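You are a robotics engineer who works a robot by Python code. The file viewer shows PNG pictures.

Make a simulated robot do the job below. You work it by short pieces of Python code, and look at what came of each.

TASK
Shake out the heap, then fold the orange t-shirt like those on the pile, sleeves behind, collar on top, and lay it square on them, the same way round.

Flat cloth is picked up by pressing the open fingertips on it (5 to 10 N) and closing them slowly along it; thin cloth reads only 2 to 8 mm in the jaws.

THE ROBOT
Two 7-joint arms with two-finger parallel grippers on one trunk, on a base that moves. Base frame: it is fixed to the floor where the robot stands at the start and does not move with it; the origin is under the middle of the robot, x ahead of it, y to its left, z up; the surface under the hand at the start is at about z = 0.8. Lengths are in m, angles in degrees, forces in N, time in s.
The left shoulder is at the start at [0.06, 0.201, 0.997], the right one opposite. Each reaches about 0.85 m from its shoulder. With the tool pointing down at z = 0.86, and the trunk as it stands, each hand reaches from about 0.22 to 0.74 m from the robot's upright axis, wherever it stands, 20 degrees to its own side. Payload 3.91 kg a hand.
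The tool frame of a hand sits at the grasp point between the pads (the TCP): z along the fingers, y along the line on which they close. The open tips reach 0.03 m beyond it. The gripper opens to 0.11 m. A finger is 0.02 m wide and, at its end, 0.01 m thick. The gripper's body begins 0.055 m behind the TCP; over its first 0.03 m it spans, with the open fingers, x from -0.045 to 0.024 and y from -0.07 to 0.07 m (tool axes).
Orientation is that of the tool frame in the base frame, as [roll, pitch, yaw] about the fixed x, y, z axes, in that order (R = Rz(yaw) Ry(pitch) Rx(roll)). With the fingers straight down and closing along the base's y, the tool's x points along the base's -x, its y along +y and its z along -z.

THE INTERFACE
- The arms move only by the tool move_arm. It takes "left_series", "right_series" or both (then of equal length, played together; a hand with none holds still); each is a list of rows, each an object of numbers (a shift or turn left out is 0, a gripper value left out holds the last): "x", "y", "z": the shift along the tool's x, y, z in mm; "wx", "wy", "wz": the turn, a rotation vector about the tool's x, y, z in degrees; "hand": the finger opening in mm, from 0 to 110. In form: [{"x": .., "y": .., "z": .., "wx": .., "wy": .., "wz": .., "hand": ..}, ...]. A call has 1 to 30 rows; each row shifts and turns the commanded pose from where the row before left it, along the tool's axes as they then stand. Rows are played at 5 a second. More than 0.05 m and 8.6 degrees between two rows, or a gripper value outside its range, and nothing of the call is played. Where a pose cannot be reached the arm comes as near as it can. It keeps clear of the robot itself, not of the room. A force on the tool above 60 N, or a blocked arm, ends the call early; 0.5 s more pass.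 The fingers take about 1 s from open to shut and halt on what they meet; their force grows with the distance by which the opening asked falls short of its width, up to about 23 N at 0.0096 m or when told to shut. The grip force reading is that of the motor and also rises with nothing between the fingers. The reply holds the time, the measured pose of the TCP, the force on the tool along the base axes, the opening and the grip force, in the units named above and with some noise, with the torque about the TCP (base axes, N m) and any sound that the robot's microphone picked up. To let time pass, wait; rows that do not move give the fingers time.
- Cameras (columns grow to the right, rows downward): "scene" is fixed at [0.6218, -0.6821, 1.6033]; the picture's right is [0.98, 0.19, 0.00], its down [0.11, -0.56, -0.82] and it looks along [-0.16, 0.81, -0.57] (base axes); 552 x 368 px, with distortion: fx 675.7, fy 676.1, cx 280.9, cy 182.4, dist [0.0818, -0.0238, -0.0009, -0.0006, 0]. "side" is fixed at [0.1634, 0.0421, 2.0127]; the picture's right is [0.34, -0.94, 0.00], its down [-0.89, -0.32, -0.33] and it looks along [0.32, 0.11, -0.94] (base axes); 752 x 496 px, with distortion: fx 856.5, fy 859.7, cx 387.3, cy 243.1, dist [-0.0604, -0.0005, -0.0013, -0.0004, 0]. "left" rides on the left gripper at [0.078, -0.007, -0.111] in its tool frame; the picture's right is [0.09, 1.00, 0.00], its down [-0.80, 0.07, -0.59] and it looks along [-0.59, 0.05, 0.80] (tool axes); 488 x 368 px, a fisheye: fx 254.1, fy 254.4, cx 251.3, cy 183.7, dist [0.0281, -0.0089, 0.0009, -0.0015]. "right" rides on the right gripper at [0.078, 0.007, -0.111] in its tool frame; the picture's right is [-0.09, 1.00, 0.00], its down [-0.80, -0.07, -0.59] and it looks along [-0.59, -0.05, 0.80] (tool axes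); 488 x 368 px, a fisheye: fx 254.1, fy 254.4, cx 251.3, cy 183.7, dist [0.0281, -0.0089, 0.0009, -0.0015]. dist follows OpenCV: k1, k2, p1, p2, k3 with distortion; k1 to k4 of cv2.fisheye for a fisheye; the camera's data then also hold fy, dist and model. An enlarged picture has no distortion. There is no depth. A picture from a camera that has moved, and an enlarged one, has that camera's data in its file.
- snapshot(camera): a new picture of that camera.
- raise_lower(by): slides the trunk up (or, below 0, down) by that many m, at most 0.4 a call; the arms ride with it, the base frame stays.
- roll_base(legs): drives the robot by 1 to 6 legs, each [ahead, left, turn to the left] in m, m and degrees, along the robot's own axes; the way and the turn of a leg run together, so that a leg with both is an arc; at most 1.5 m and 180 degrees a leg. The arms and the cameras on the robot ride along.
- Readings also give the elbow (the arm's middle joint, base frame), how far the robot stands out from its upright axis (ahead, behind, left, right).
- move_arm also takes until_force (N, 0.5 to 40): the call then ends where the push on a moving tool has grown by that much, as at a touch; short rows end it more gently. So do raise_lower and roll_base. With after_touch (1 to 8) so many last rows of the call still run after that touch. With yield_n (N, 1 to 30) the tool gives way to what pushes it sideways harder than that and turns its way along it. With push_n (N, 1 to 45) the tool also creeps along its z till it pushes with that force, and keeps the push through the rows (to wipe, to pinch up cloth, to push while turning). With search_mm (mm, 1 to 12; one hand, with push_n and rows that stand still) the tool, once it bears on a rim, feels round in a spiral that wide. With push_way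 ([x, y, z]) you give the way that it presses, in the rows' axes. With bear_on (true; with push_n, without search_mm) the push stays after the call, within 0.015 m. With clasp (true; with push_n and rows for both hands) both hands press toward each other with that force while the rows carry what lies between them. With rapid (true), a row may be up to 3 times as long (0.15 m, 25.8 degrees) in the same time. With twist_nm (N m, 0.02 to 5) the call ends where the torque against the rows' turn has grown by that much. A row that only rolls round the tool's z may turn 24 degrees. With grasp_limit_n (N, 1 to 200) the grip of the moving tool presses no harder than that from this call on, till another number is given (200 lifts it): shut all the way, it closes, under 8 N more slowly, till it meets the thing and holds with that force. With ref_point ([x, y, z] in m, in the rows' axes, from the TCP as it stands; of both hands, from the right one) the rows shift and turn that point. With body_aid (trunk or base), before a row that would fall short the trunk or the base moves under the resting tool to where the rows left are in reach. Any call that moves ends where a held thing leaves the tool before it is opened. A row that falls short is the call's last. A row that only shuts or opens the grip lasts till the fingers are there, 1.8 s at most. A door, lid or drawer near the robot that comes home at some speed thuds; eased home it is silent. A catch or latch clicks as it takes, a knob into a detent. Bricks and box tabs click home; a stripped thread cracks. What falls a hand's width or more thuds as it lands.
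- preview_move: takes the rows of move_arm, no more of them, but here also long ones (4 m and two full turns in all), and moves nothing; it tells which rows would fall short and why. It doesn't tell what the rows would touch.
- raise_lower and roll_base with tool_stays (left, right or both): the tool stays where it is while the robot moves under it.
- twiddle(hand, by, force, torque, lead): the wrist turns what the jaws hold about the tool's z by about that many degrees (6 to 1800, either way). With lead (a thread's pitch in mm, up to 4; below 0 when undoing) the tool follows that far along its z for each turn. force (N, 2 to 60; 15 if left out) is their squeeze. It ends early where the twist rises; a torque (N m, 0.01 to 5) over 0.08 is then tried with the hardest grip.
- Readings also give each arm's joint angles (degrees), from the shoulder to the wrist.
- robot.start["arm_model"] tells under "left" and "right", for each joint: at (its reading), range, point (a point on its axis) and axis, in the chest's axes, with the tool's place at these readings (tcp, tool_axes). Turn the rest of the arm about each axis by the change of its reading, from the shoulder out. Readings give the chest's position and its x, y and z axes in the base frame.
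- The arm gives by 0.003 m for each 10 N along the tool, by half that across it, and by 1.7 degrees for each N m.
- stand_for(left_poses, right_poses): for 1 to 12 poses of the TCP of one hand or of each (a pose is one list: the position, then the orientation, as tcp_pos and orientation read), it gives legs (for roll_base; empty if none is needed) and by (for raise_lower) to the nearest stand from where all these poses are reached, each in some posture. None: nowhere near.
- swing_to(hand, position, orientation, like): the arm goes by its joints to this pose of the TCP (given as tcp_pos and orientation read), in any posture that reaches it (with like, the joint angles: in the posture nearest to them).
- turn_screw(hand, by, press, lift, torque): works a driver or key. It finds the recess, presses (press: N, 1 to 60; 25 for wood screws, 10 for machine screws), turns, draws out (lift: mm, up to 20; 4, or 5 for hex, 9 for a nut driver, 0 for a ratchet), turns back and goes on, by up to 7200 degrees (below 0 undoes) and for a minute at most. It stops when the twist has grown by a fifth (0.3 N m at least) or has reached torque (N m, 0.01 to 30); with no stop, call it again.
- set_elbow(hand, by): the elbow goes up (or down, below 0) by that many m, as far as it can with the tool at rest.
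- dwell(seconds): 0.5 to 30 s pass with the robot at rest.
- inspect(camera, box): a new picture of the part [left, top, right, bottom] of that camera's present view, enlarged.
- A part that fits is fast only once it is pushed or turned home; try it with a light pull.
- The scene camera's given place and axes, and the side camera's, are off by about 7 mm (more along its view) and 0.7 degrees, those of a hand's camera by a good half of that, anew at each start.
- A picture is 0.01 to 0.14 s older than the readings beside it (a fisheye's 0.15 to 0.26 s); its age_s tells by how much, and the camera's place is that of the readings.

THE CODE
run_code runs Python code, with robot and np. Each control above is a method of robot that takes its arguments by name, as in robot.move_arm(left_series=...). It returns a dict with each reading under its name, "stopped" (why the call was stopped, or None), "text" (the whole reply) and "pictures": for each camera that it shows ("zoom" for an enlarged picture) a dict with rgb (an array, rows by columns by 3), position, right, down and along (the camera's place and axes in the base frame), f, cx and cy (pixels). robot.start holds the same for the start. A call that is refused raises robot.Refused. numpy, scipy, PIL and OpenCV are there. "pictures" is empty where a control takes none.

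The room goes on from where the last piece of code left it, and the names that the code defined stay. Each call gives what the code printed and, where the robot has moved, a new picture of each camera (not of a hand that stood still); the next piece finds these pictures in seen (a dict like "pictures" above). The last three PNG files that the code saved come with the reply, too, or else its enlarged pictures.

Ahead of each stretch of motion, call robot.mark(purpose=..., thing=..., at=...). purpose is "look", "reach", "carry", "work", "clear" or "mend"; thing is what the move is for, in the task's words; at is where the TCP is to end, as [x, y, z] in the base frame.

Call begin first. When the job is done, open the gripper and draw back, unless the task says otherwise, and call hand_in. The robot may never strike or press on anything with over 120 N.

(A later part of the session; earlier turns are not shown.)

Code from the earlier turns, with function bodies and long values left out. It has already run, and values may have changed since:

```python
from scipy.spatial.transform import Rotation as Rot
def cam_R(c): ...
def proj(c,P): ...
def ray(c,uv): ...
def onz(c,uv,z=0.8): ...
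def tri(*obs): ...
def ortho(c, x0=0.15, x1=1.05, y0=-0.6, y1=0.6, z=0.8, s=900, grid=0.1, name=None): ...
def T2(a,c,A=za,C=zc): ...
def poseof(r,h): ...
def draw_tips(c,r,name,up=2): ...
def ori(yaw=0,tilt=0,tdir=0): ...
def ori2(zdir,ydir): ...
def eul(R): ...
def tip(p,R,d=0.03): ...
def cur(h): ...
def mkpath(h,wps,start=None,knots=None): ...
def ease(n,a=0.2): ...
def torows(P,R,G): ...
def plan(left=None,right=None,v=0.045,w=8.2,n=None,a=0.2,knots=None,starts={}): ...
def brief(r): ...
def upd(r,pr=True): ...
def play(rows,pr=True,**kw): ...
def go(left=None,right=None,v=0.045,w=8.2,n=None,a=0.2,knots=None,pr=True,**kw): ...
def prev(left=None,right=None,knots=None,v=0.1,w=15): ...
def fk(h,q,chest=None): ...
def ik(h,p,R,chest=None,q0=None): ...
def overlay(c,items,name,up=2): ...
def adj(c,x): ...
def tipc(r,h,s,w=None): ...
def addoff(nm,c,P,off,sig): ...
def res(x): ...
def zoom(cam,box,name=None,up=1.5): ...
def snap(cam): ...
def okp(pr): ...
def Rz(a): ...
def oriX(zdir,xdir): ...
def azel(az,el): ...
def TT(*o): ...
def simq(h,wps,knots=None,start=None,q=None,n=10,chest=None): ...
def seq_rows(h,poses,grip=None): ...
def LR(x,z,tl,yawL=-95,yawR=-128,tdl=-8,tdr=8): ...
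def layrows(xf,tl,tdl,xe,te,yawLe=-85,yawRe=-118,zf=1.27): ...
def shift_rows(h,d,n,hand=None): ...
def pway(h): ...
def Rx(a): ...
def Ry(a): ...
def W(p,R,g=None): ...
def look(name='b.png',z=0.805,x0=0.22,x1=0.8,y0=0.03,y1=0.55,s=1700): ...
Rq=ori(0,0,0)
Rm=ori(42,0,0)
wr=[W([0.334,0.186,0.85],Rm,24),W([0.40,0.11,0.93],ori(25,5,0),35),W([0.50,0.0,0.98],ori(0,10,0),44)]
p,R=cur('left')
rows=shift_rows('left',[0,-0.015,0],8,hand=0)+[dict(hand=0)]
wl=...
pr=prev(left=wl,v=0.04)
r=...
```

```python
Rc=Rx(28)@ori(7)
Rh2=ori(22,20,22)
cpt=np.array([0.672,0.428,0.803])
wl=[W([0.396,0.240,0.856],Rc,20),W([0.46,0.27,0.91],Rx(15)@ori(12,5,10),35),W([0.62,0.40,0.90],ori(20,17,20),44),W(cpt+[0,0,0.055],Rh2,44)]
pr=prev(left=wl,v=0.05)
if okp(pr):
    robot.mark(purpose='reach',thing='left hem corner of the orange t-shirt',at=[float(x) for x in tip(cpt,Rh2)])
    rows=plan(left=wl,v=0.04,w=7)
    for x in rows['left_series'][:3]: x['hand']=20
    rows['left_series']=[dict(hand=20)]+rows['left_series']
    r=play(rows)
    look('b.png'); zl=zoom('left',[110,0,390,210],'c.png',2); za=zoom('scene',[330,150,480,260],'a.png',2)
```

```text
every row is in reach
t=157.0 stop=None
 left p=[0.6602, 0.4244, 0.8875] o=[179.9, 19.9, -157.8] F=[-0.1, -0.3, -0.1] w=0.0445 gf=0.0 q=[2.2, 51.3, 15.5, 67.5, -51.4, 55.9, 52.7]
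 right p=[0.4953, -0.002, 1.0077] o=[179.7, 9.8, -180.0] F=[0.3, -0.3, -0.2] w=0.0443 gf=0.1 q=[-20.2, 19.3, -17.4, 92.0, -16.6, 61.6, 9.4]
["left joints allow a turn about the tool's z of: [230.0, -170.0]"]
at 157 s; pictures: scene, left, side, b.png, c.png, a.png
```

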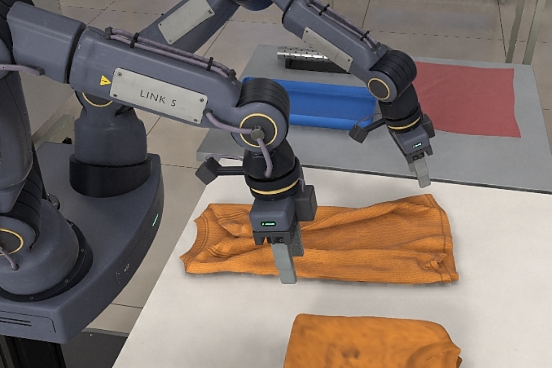

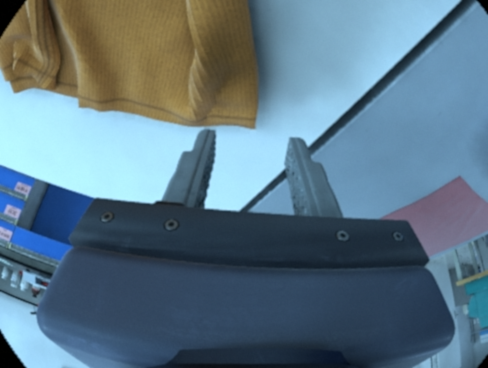

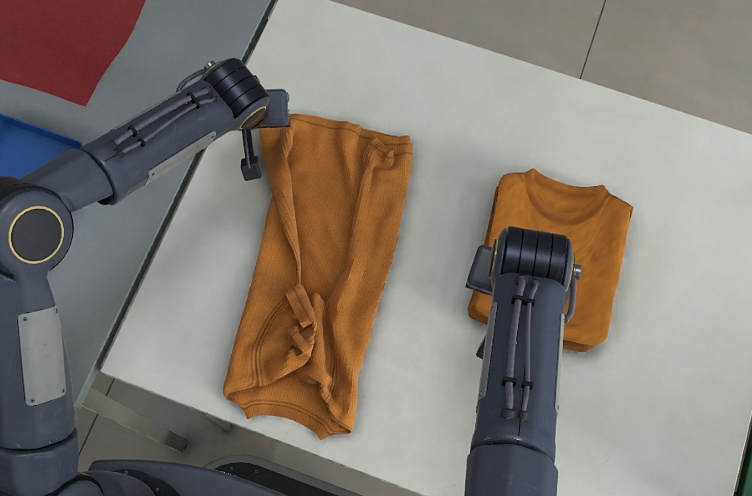

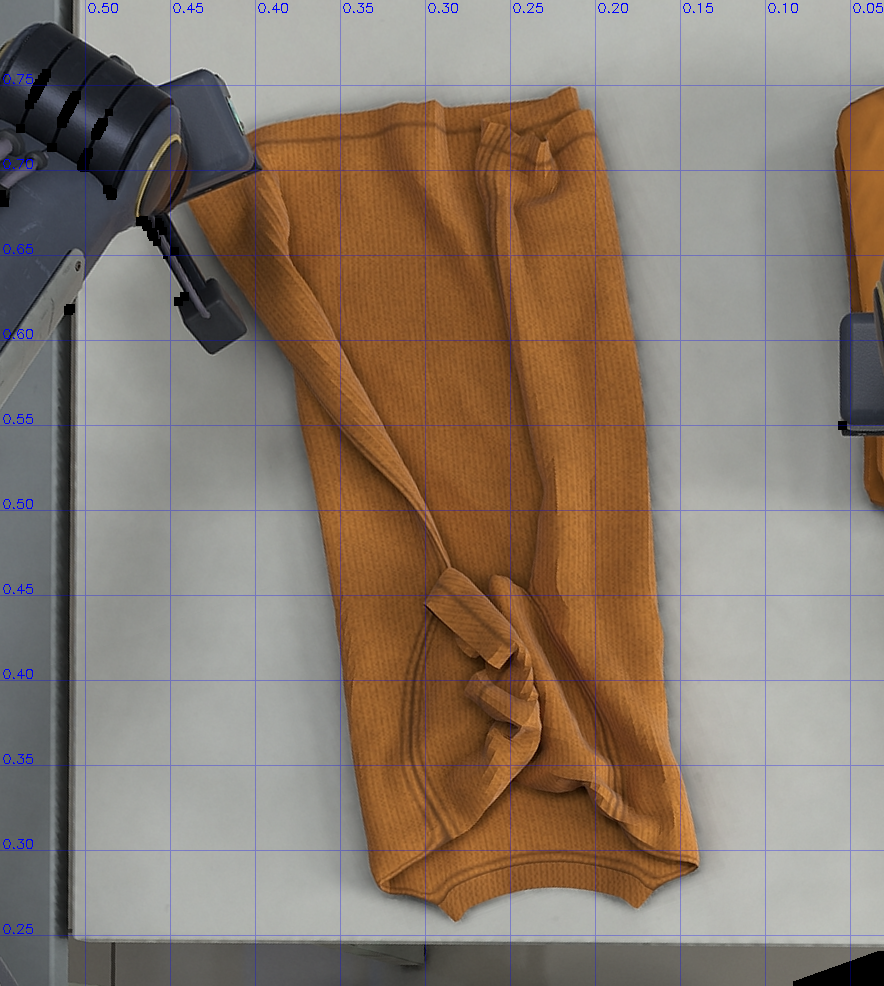

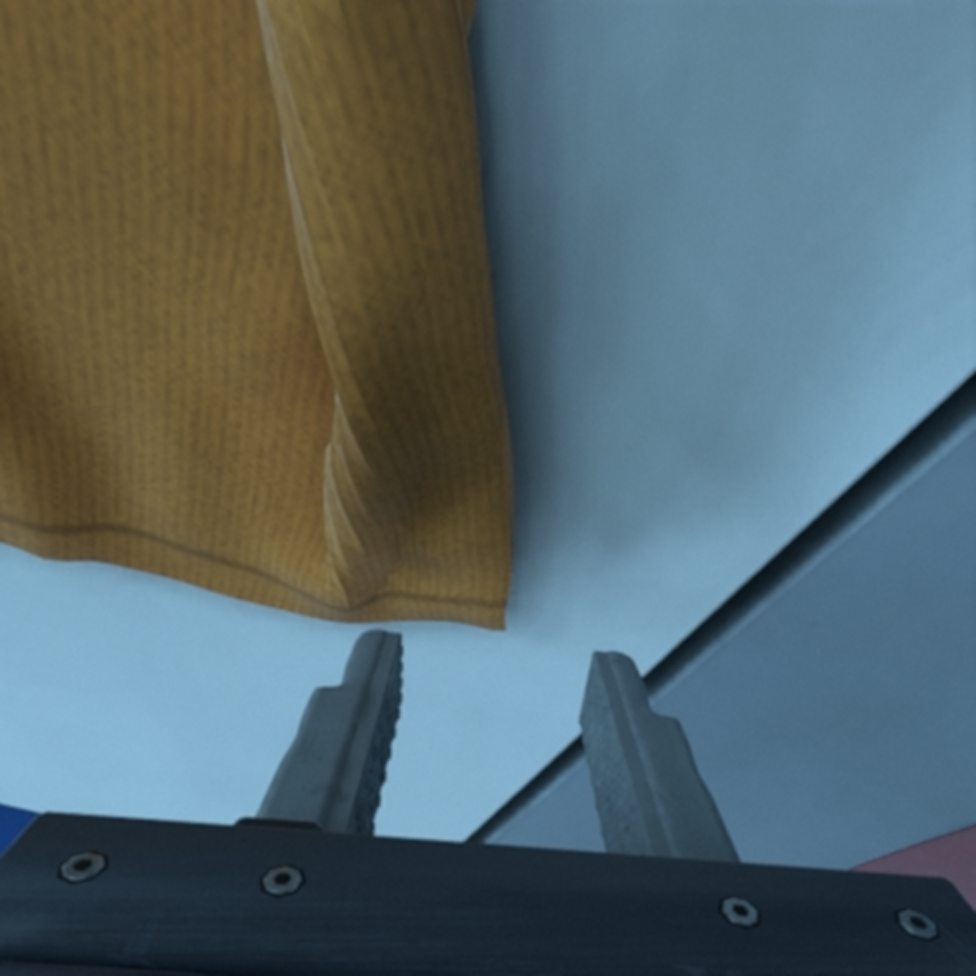

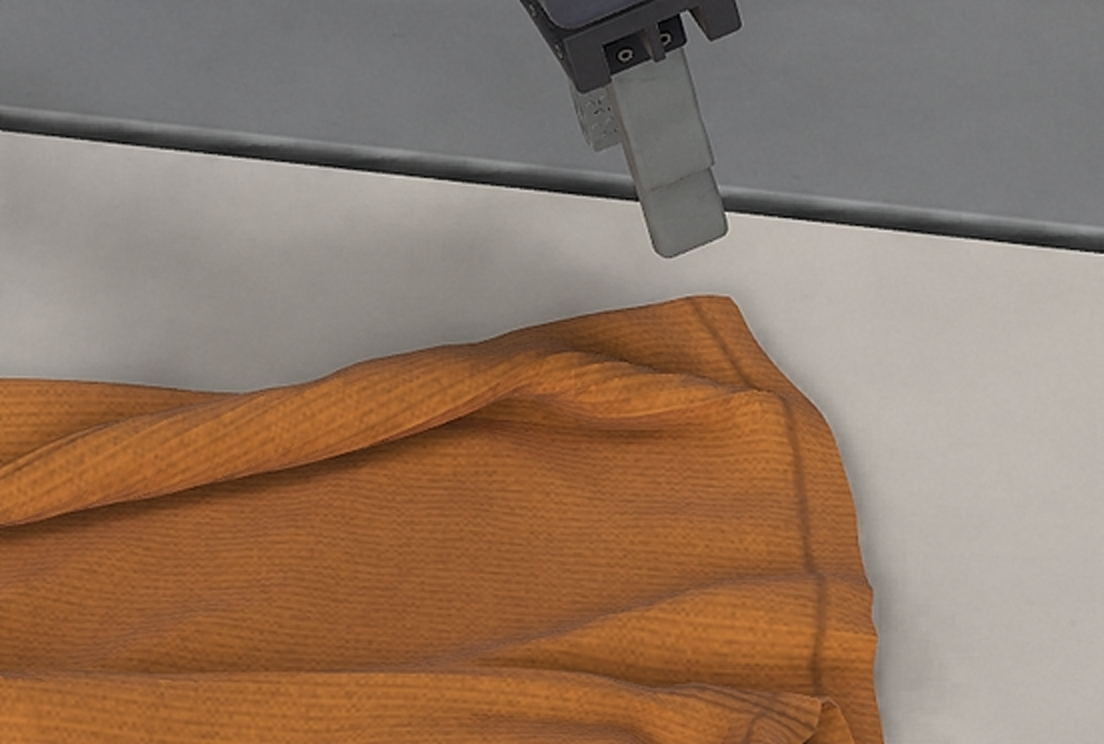

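```python
Rh2=Rot.from_rotvec(-np.radians(3)*azel(26,0)).as_matrix()@ori(26,18,26)
nout=azel(116,0)
cpt=np.array([0.680,0.4295,0.813])
robot.mark(purpose='reach',thing='left hem corner of the orange t-shirt',at=[float(x) for x in tip(cpt-[0,0,0.006],Rh2)])
r=go(left=[W(cpt,Rh2,38)],v=0.018,pr=False)
r=play({'left_series':shift_rows('left',[0,0,-0.012],6)},until_force=3,pr=False)
p,R=cur('left'); print('tip',p+R[:,2]*0.03,r['stopped'])
rows=shift_rows('left',-nout*0.012,8,hand=0)+[dict(hand=0)]
r=play({'left_series':rows},push_n=5,push_way=pway('left'))
zl=zoom('left',[150,30,350,210],'c.png',2); za=zoom('scene',[360,160,470,240],'a.png',2)
```

```text
tip [0.6808 0.4299 0.8054] stopped in row 6 (left hand): the force on the tool changed by as much as was asked; the commanded pose now lies on the row's line, as far along as the tool got
t=162.4 stop=None
 left p=[0.6773, 0.4165, 0.834] o=[-176.8, 18.4, -152.9] F=[-1.3, 0.7, 5.6] w=0.0058 gf=1.7 q=[2.8, 58.5, 13.8, 63.0, -50.1, 51.7, 55.9]
 right p=[0.4951, -0.002, 1.0077] o=[179.7, 9.9, -180.0] F=[0.3, -0.1, -0.2] w=0.0443 gf=0.1 q=[-20.2, 19.4, -17.3, 91.9, -16.6, 61.6, 9.4]
["left joints allow a turn about the tool's z of: [230.0, -160.0]"]
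at 162 s; pictures: scene, left, side, c.png, a.png
```

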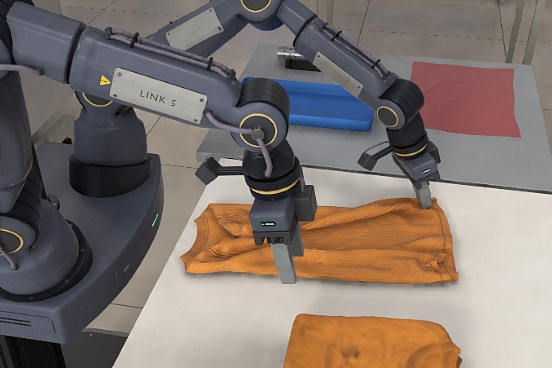

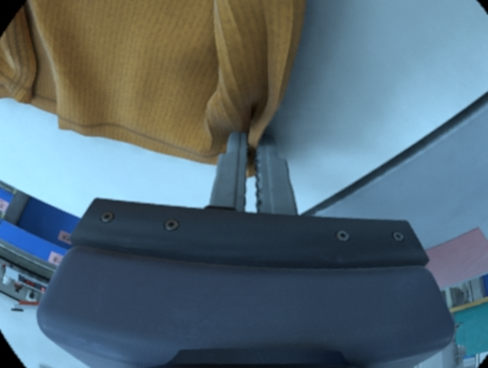

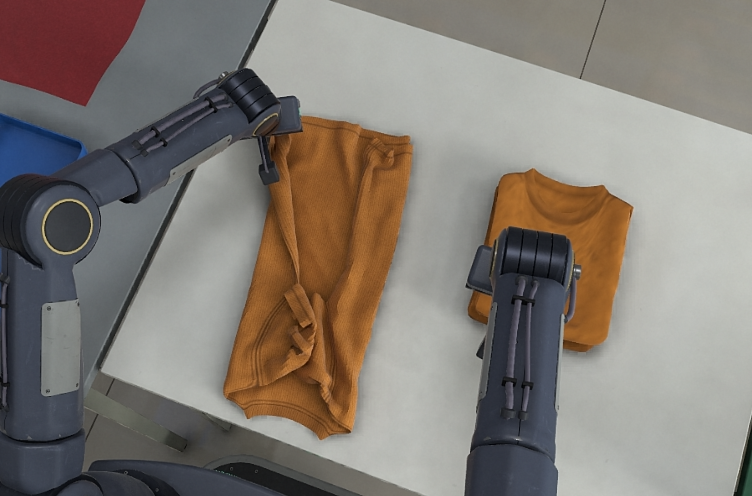

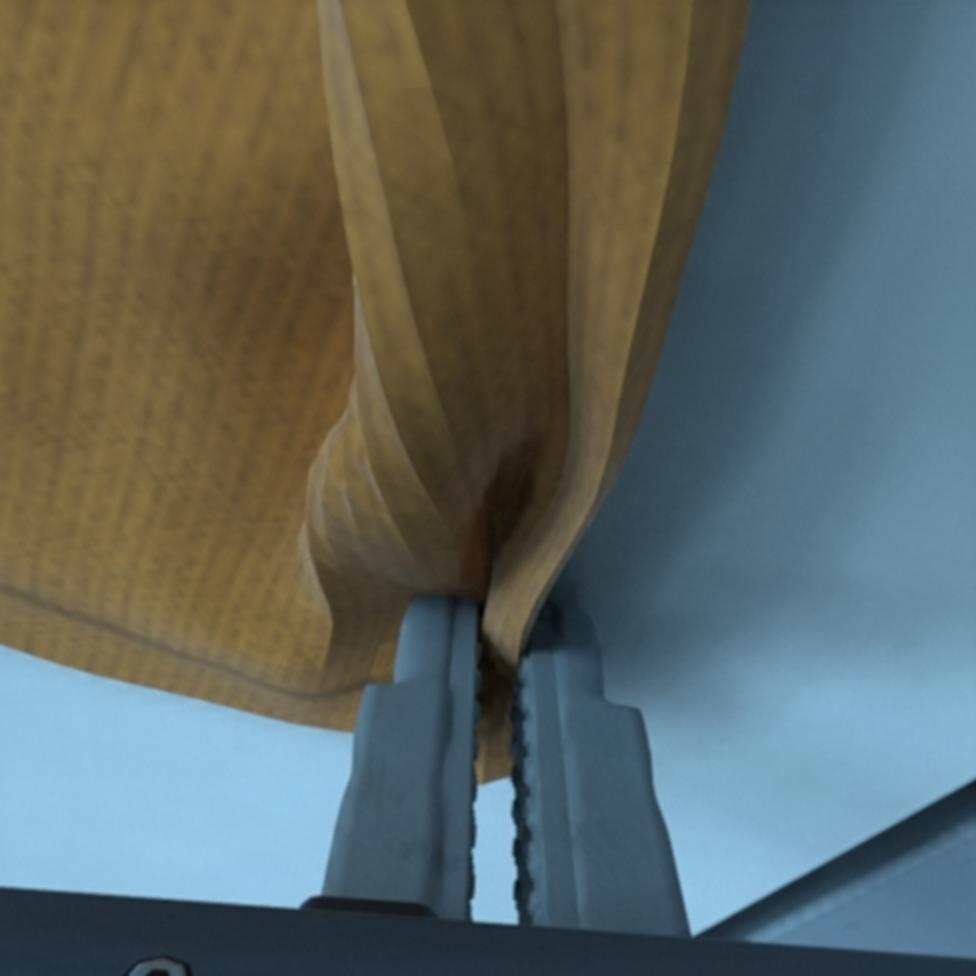

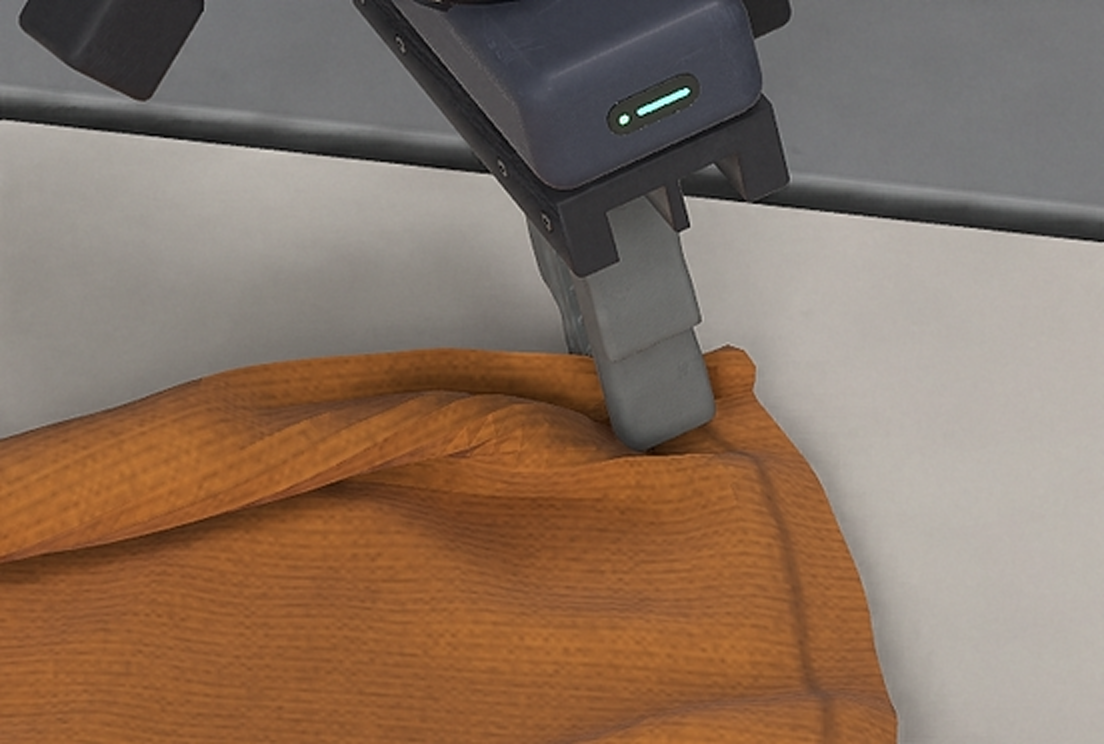

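```python
r=play({'left_series':[dict(hand=0)]})
```

```text
t=163.0 stop=None
 left p=[0.6776, 0.4159, 0.834] o=[-176.8, 18.5, -152.9] F=[-0.6, 0.2, 5.6] w=0.0025 gf=22.7 q=[2.7, 58.5, 13.8, 63.1, -50.1, 51.6, 56.0]
 right p=[0.4952, -0.0021, 1.0077] o=[179.7, 9.9, -180.0] F=[0.3, -0.2, -0.3] w=0.0443 gf=0.2 q=[-20.2, 19.4, -17.3, 91.9, -16.5, 61.6, 9.4]
["left joints allow a turn about the tool's z of: [230.0, -160.0]"]
at 163 s; pictures: scene, left, side
```

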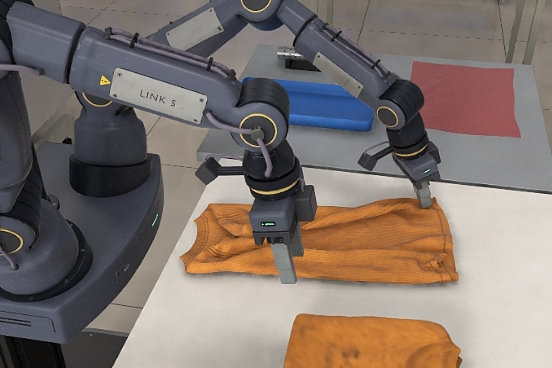

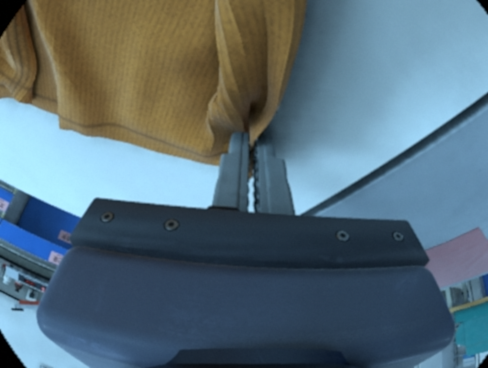

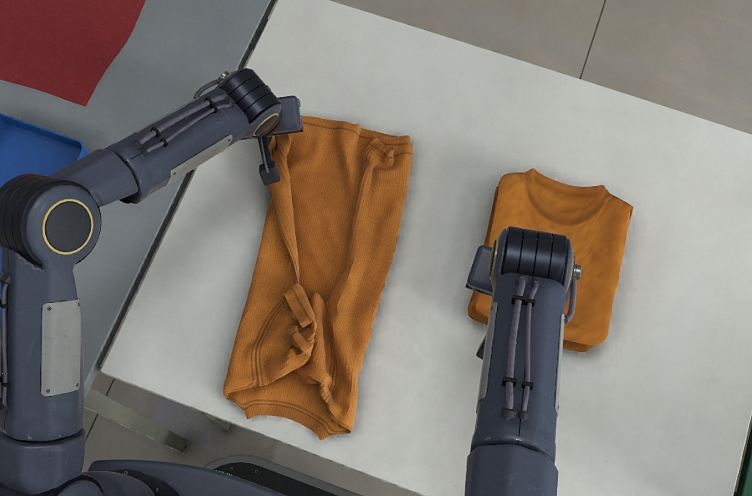

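```python
wl=[W([0.695,0.412,0.838],ori(20,19,20)),W([0.706,0.372,0.853],Rx(18)@ori(12,20,12)),W([0.712,0.333,0.830],Rx(36)@ori(8,20,8))]
pr=prev(left=wl,v=0.04)
if okp(pr):
    robot.mark(purpose='work',thing='orange t-shirt: fold its left hem corner onto the back',at=[float(x) for x in wl[-1][0]])
    r=go(left=wl,v=0.016,w=6)
    look('b.png'); zl=zoom('left',[110,0,420,210],'c.png',2); za=zoom('scene',[310,160,480,300],'a.png',2)
```

```text
every row is in reach
t=166.9 stop=None
 left p=[0.7015, 0.3161, 0.8496] o=[141.8, 20.5, 174.2] F=[-1.2, -0.3, 0.4] w=0.0025 gf=22.9 q=[-20.6, 78.9, 1.2, 37.7, -65.2, 76.3, 43.0]
 right p=[0.4953, -0.0026, 1.0077] o=[179.7, 9.8, -180.0] F=[0.4, -0.3, -0.4] w=0.0443 gf=0.2 q=[-20.2, 19.3, -17.4, 92.0, -16.6, 61.6, 9.4]
["left joints allow a turn about the tool's z of: [210.0, -130.0]"]
at 167 s; pictures: scene, left, side, b.png, c.png, a.png
```

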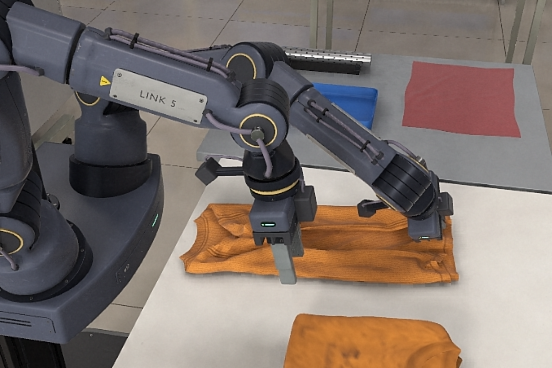

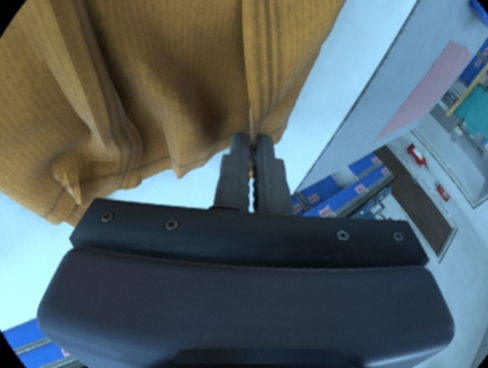

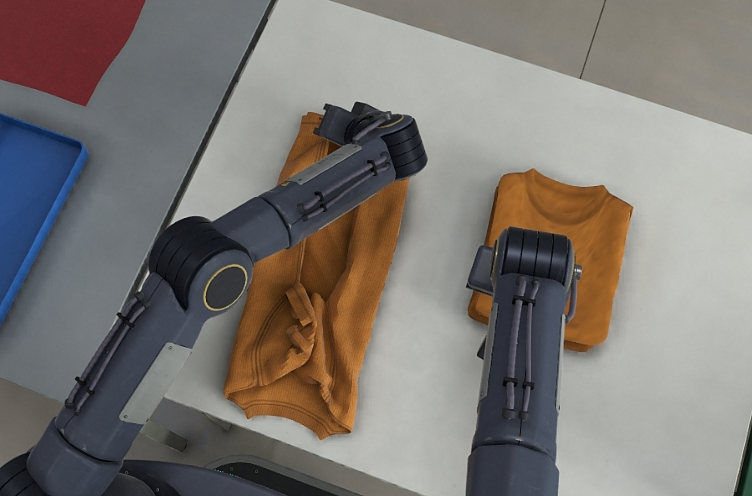

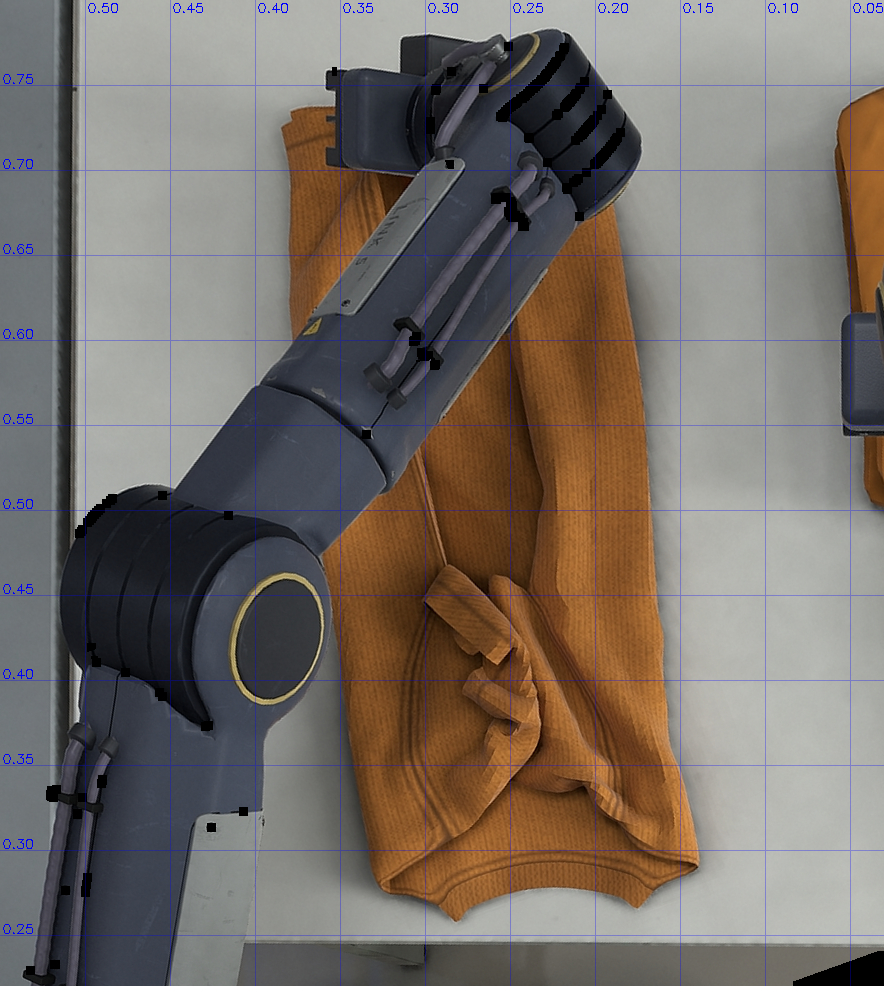

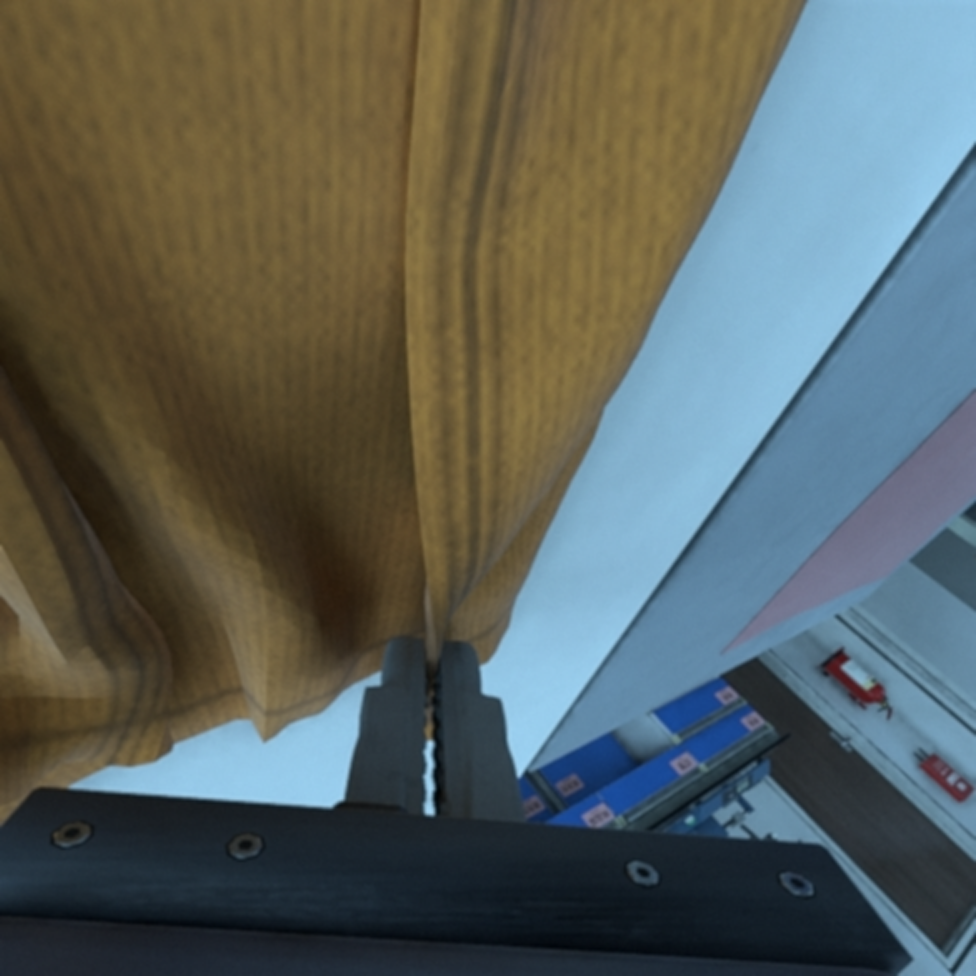

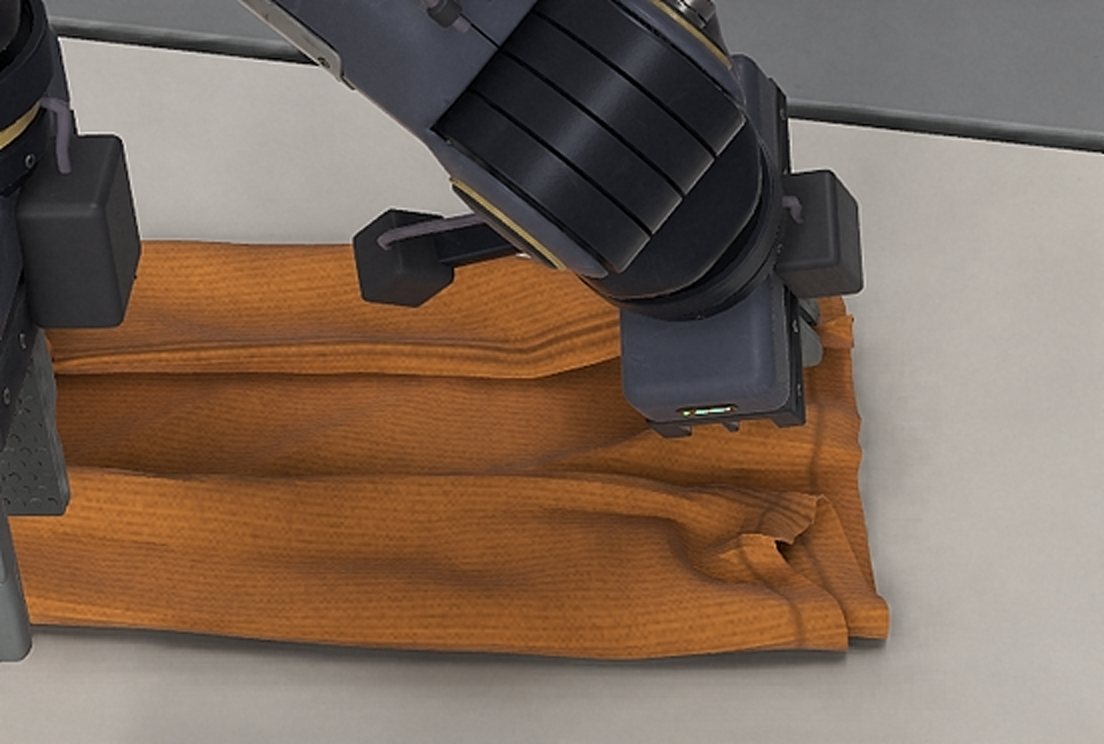

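```python
Rc=Rx(36)@ori(8,20,8)
def cornerR(az_out,tilt,tdir,yaw,roll=3):
    # lean about the closing line, then dip the outer finger by roll degrees
    a=azel(az_out,0); ax=np.cross([0,0,1.],a)
    return Rot.from_rotvec(np.radians(roll)*ax).as_matrix()@ori(yaw,tilt,tdir)
RcL=cornerR(50,20,-40,-40,4); RcR=cornerR(-38,25,52,52,4)
print(RcL[:,1],RcR[:,1])
wl=[W([0.704,0.315,0.85],Rc,18),W([0.69,0.35,0.90],Rx(12)@ori(-15,20,-10),35),W([0.71,0.385,0.88],RcL,52)]
wr=[W([0.53,0.02,0.975],ori(10,12,10),45),W([0.62,0.10,0.94],ori(32,20,32),50),W([0.71,0.19,0.88],RcR,52)]
kn=[0,.22,.6,1]
simq('left',wl,kn,n=3); simq('right',wr,kn,n=3)
pr=prev(left=wl,right=wr,knots=kn,v=0.05)
if okp(pr):
    robot.mark(purpose='reach',thing='hem corners of the side-folded orange t-shirt',at=[float(x) for x in wl[-1][0]])
    rows=plan(left=wl,right=wr,knots=kn,v=0.04,w=7)
    for x in rows['left_series'][:3]: x['hand']=18
    rows['left_series']=[dict(hand=18)]+rows['left_series']; rows['right_series']=[dict(hand=44)]+rows['right_series']
    r=play(rows)
    look('b.png'); zl=zoom('left',[80,0,380,210],'c.png',2); za=zoom('scene',[170,170,480,310],'a.png',2)
```

```text
[ 0.6412  0.7642 -0.0698] [-0.7861  0.6142  0.0698]
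left [0.6889 0.3048 0.8905] [-20.  70.   6.  46. -62.  73.  38.] 0.0
left [0.6806 0.354  0.9279] [ -3.  56.  21.  57. -51.  64.  10.] 0.0
left [0.7034 0.3931 0.9081] [ 11.  63.  36.  42. -39.  70. -27.] 0.0
right [0.5461 0.0373 0.998 ] [-17.  27. -11.  85. -14.  57.  -6.] 0.0
right [0.6267 0.1083 0.9599] [-11.  42.  -2.  70. -10.  53. -23.] 0.0
right [0.7037 0.1788 0.9071] [ -8.  65.   6.  39.  -6.  63. -41.] 0.0
every row is in reach
t=172.0 stop=None
 left p=[0.7035, 0.3931, 0.9077] o=[-176.0, 19.8, 141.5] F=[0.2, 0.2, -1.1] w=0.0526 gf=0.0 q=[10.1, 62.4, 34.7, 43.4, -38.4, 69.0, -26.2]
 right p=[0.7039, 0.1792, 0.9072] o=[175.7, 25.1, -130.2] F=[0.7, -0.2, -0.2] w=0.0502 gf=0.1 q=[-8.0, 64.4, 6.2, 40.9, -6.2, 62.0, -40.7]
["left joints allow a turn about the tool's z of: [150.0, -210.0]", "right joints allow a turn about the tool's z of: [230.0, -140.0]"]
at 172 s; pictures: scene, right, left, side, b.png, c.png, a.png
```

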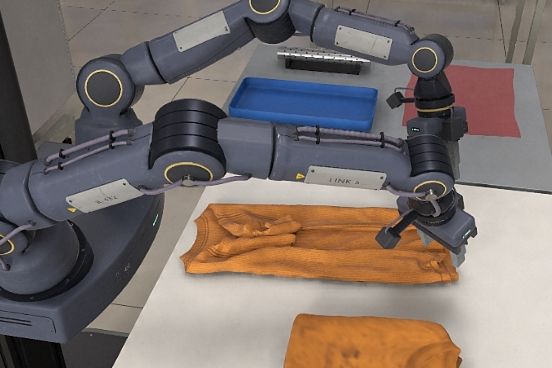

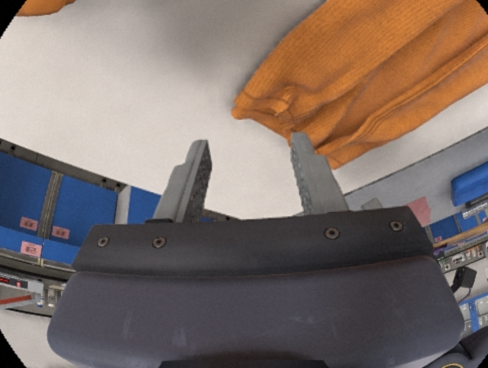

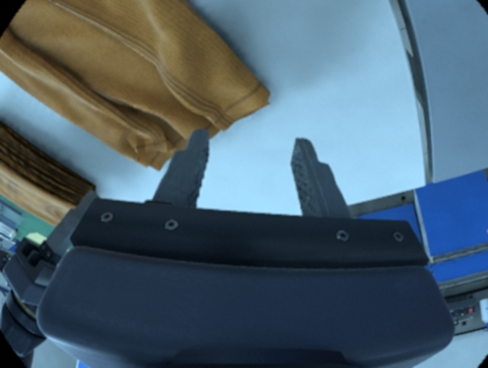

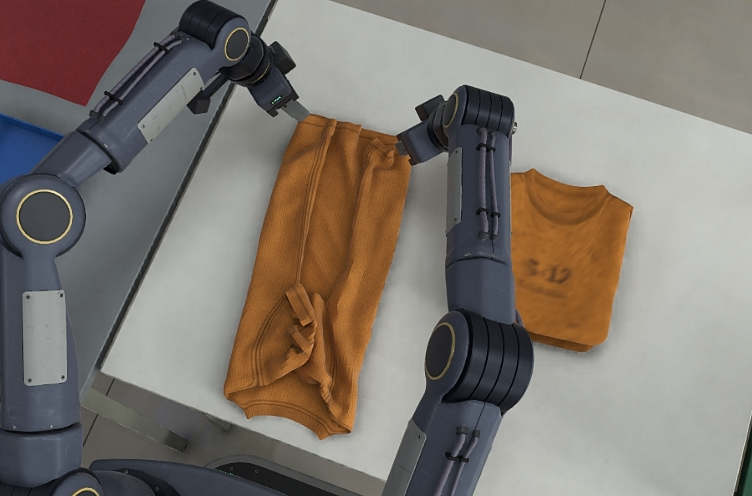

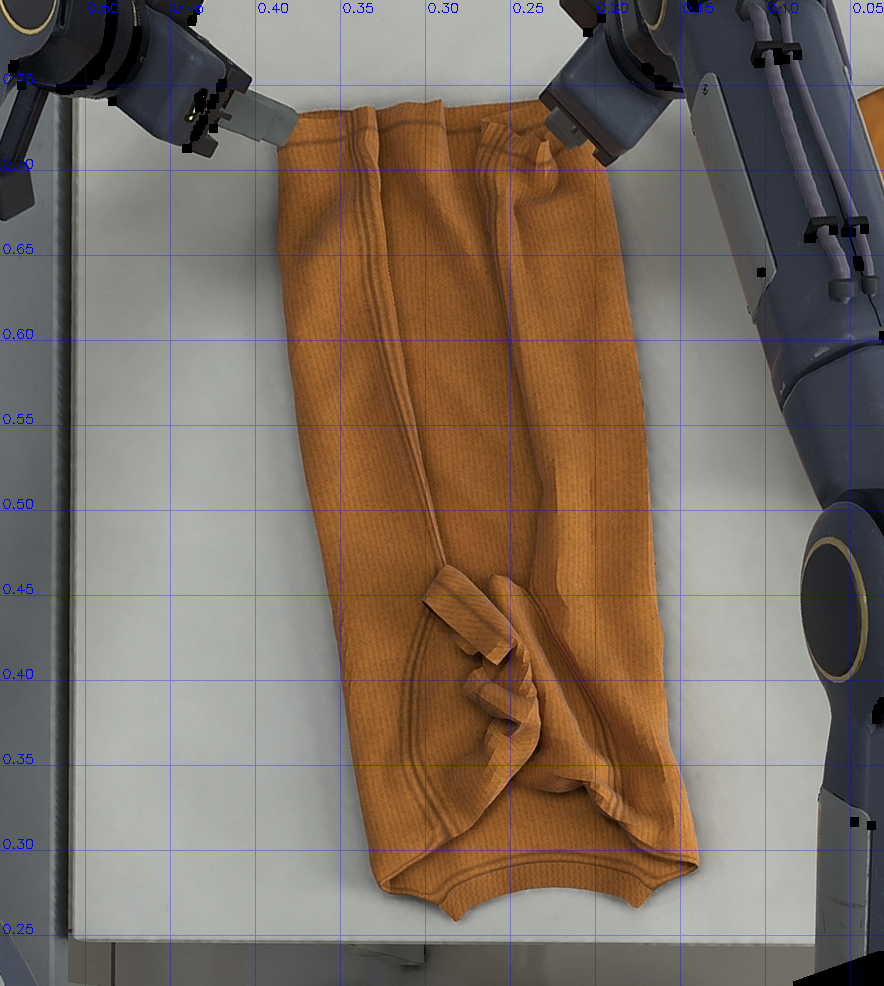

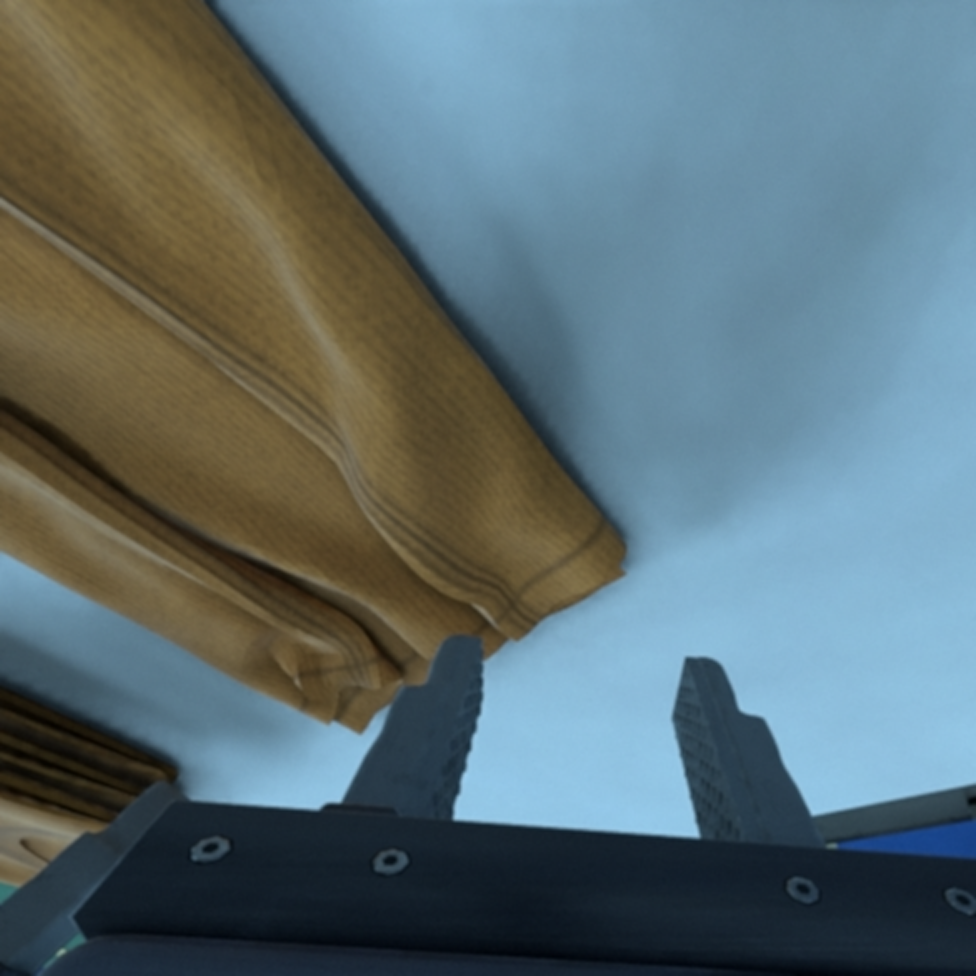

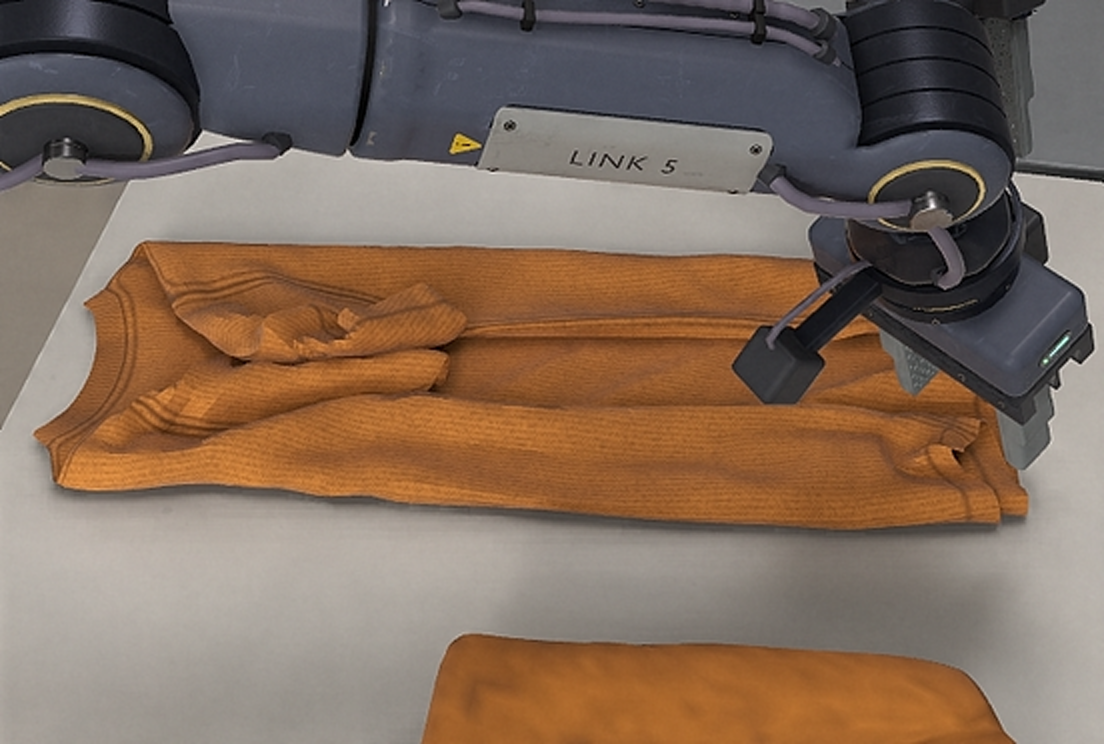

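```python
zs=zoom('scene',[212,200,312,265],'a.png',2)
zd=zoom('side',[245,275,365,395],'b.png')
```

```text
at 172 s; pictures: a.png, b.png
```

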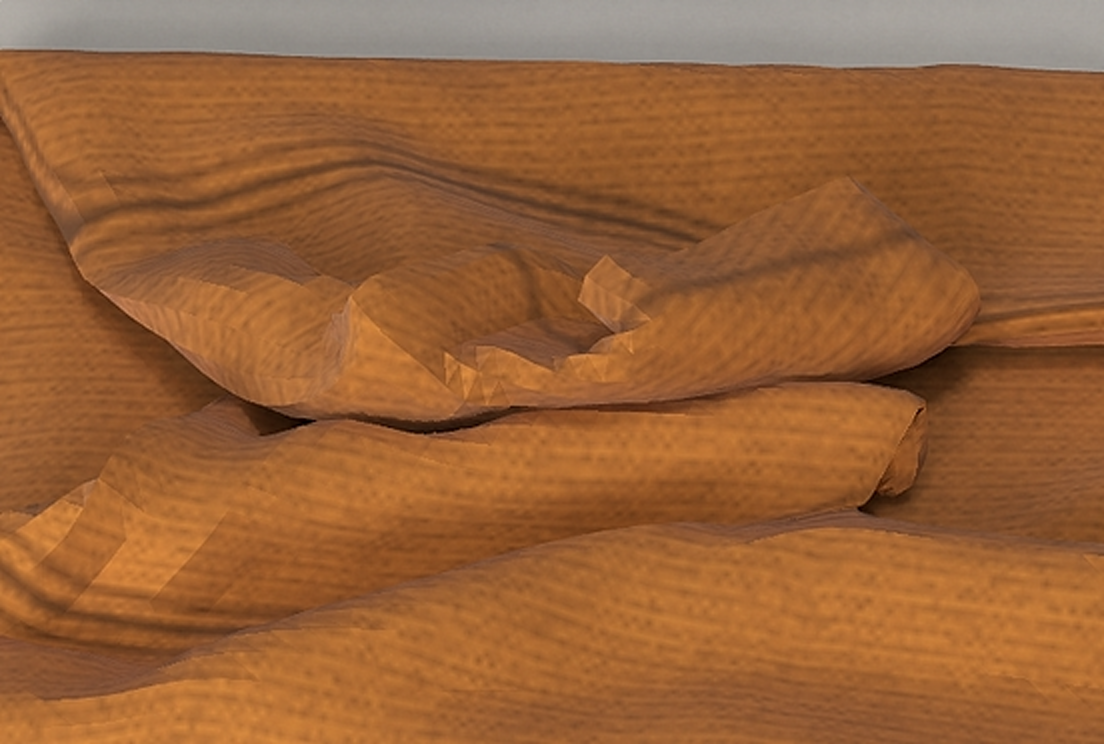

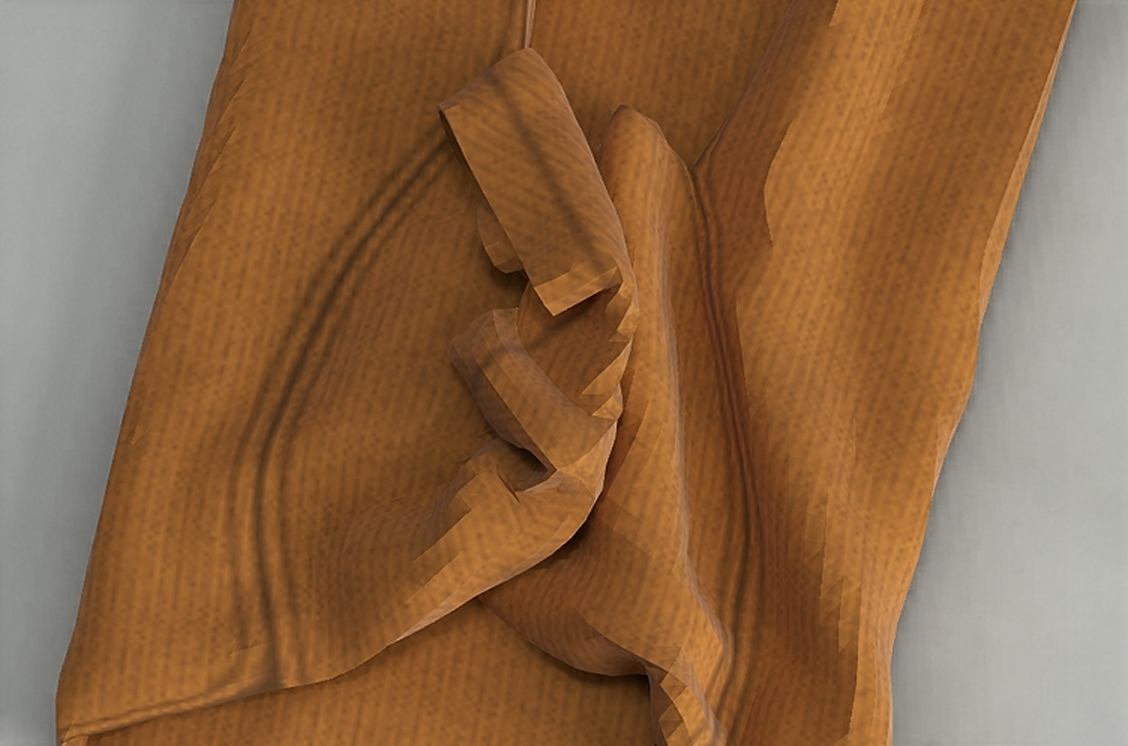

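```python
for nm,a,b in [('hem corner',(850,177),(440,108)),('hem kink',(607,256),(555,315)),('peak',(352,295),(555,472)),('sleeve top corner',(495,245),(475,365)),('R sleeve end',(922,402),(625,107)),('junction',(80,240),(275,685))]:
    print(nm,TT((zs,a,2),(zd,b,1.5)))
```

```text
hem corner (array([0.4394, 0.2945, 0.8354]), array([0., 0.]))
hem kink (array([0.404 , 0.2514, 0.8452]), array([0.0036, 0.0036]))
peak (array([0.3679, 0.2369, 0.8444]), array([0.0005, 0.0005]))
sleeve top corner (array([0.3856, 0.2641, 0.8365]), array([0., 0.]))
R sleeve end (array([0.4582, 0.2575, 0.8195]), array([0.0002, 0.0002]))
junction (array([0.3069, 0.2843, 0.8104]), array([0.0007, 0.0007]))
at 172 s; pictures: none, as the robot has not moved
```

```python
Rm=ori(55,0,0)
pt=np.array([0.388,0.263,0.826])
wr=[W([0.55,0.21,0.91],ori(54,12,52),35),W(pt+[0.004,0,0.05],Rm,28)]
robot.mark(purpose='mend',thing='left sleeve of the orange t-shirt, curled at its end',at=[float(x) for x in tip(pt,Rm)])
r=go(right=wr,v=0.045)
zr=zoom('right',[150,30,350,210]); overlay(zr,[(tip(pt,Rm),Rm,0.028,(0,255,0))],'c.png',2)
zs=zoom('scene',[212,190,312,265]); overlay(zs,[(tip(pt,Rm),Rm,0.028,(0,255,0))],'a.png',2)
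```

```text
t=174.4 stop=None
 left p=[0.7036, 0.3934, 0.9075] o=[-176.0, 19.8, 141.5] F=[0.0, 0.1, -0.8] w=0.0526 gf=0.0 q=[10.0, 62.7, 34.7, 43.0, -38.4, 69.2, -26.4]
 right p=[0.3908, 0.2619, 0.9065] o=[-179.9, 0.1, -124.5] F=[0.3, -0.3, -0.1] w=0.0274 gf=0.0 q=[-39.7, 39.2, -1.6, 99.6, -18.0, 55.0, -5.0]
["right joints allow a turn about the tool's z of: [240.0, -200.0]"]
at 174 s; pictures: scene, right, side, c.png, a.png
```

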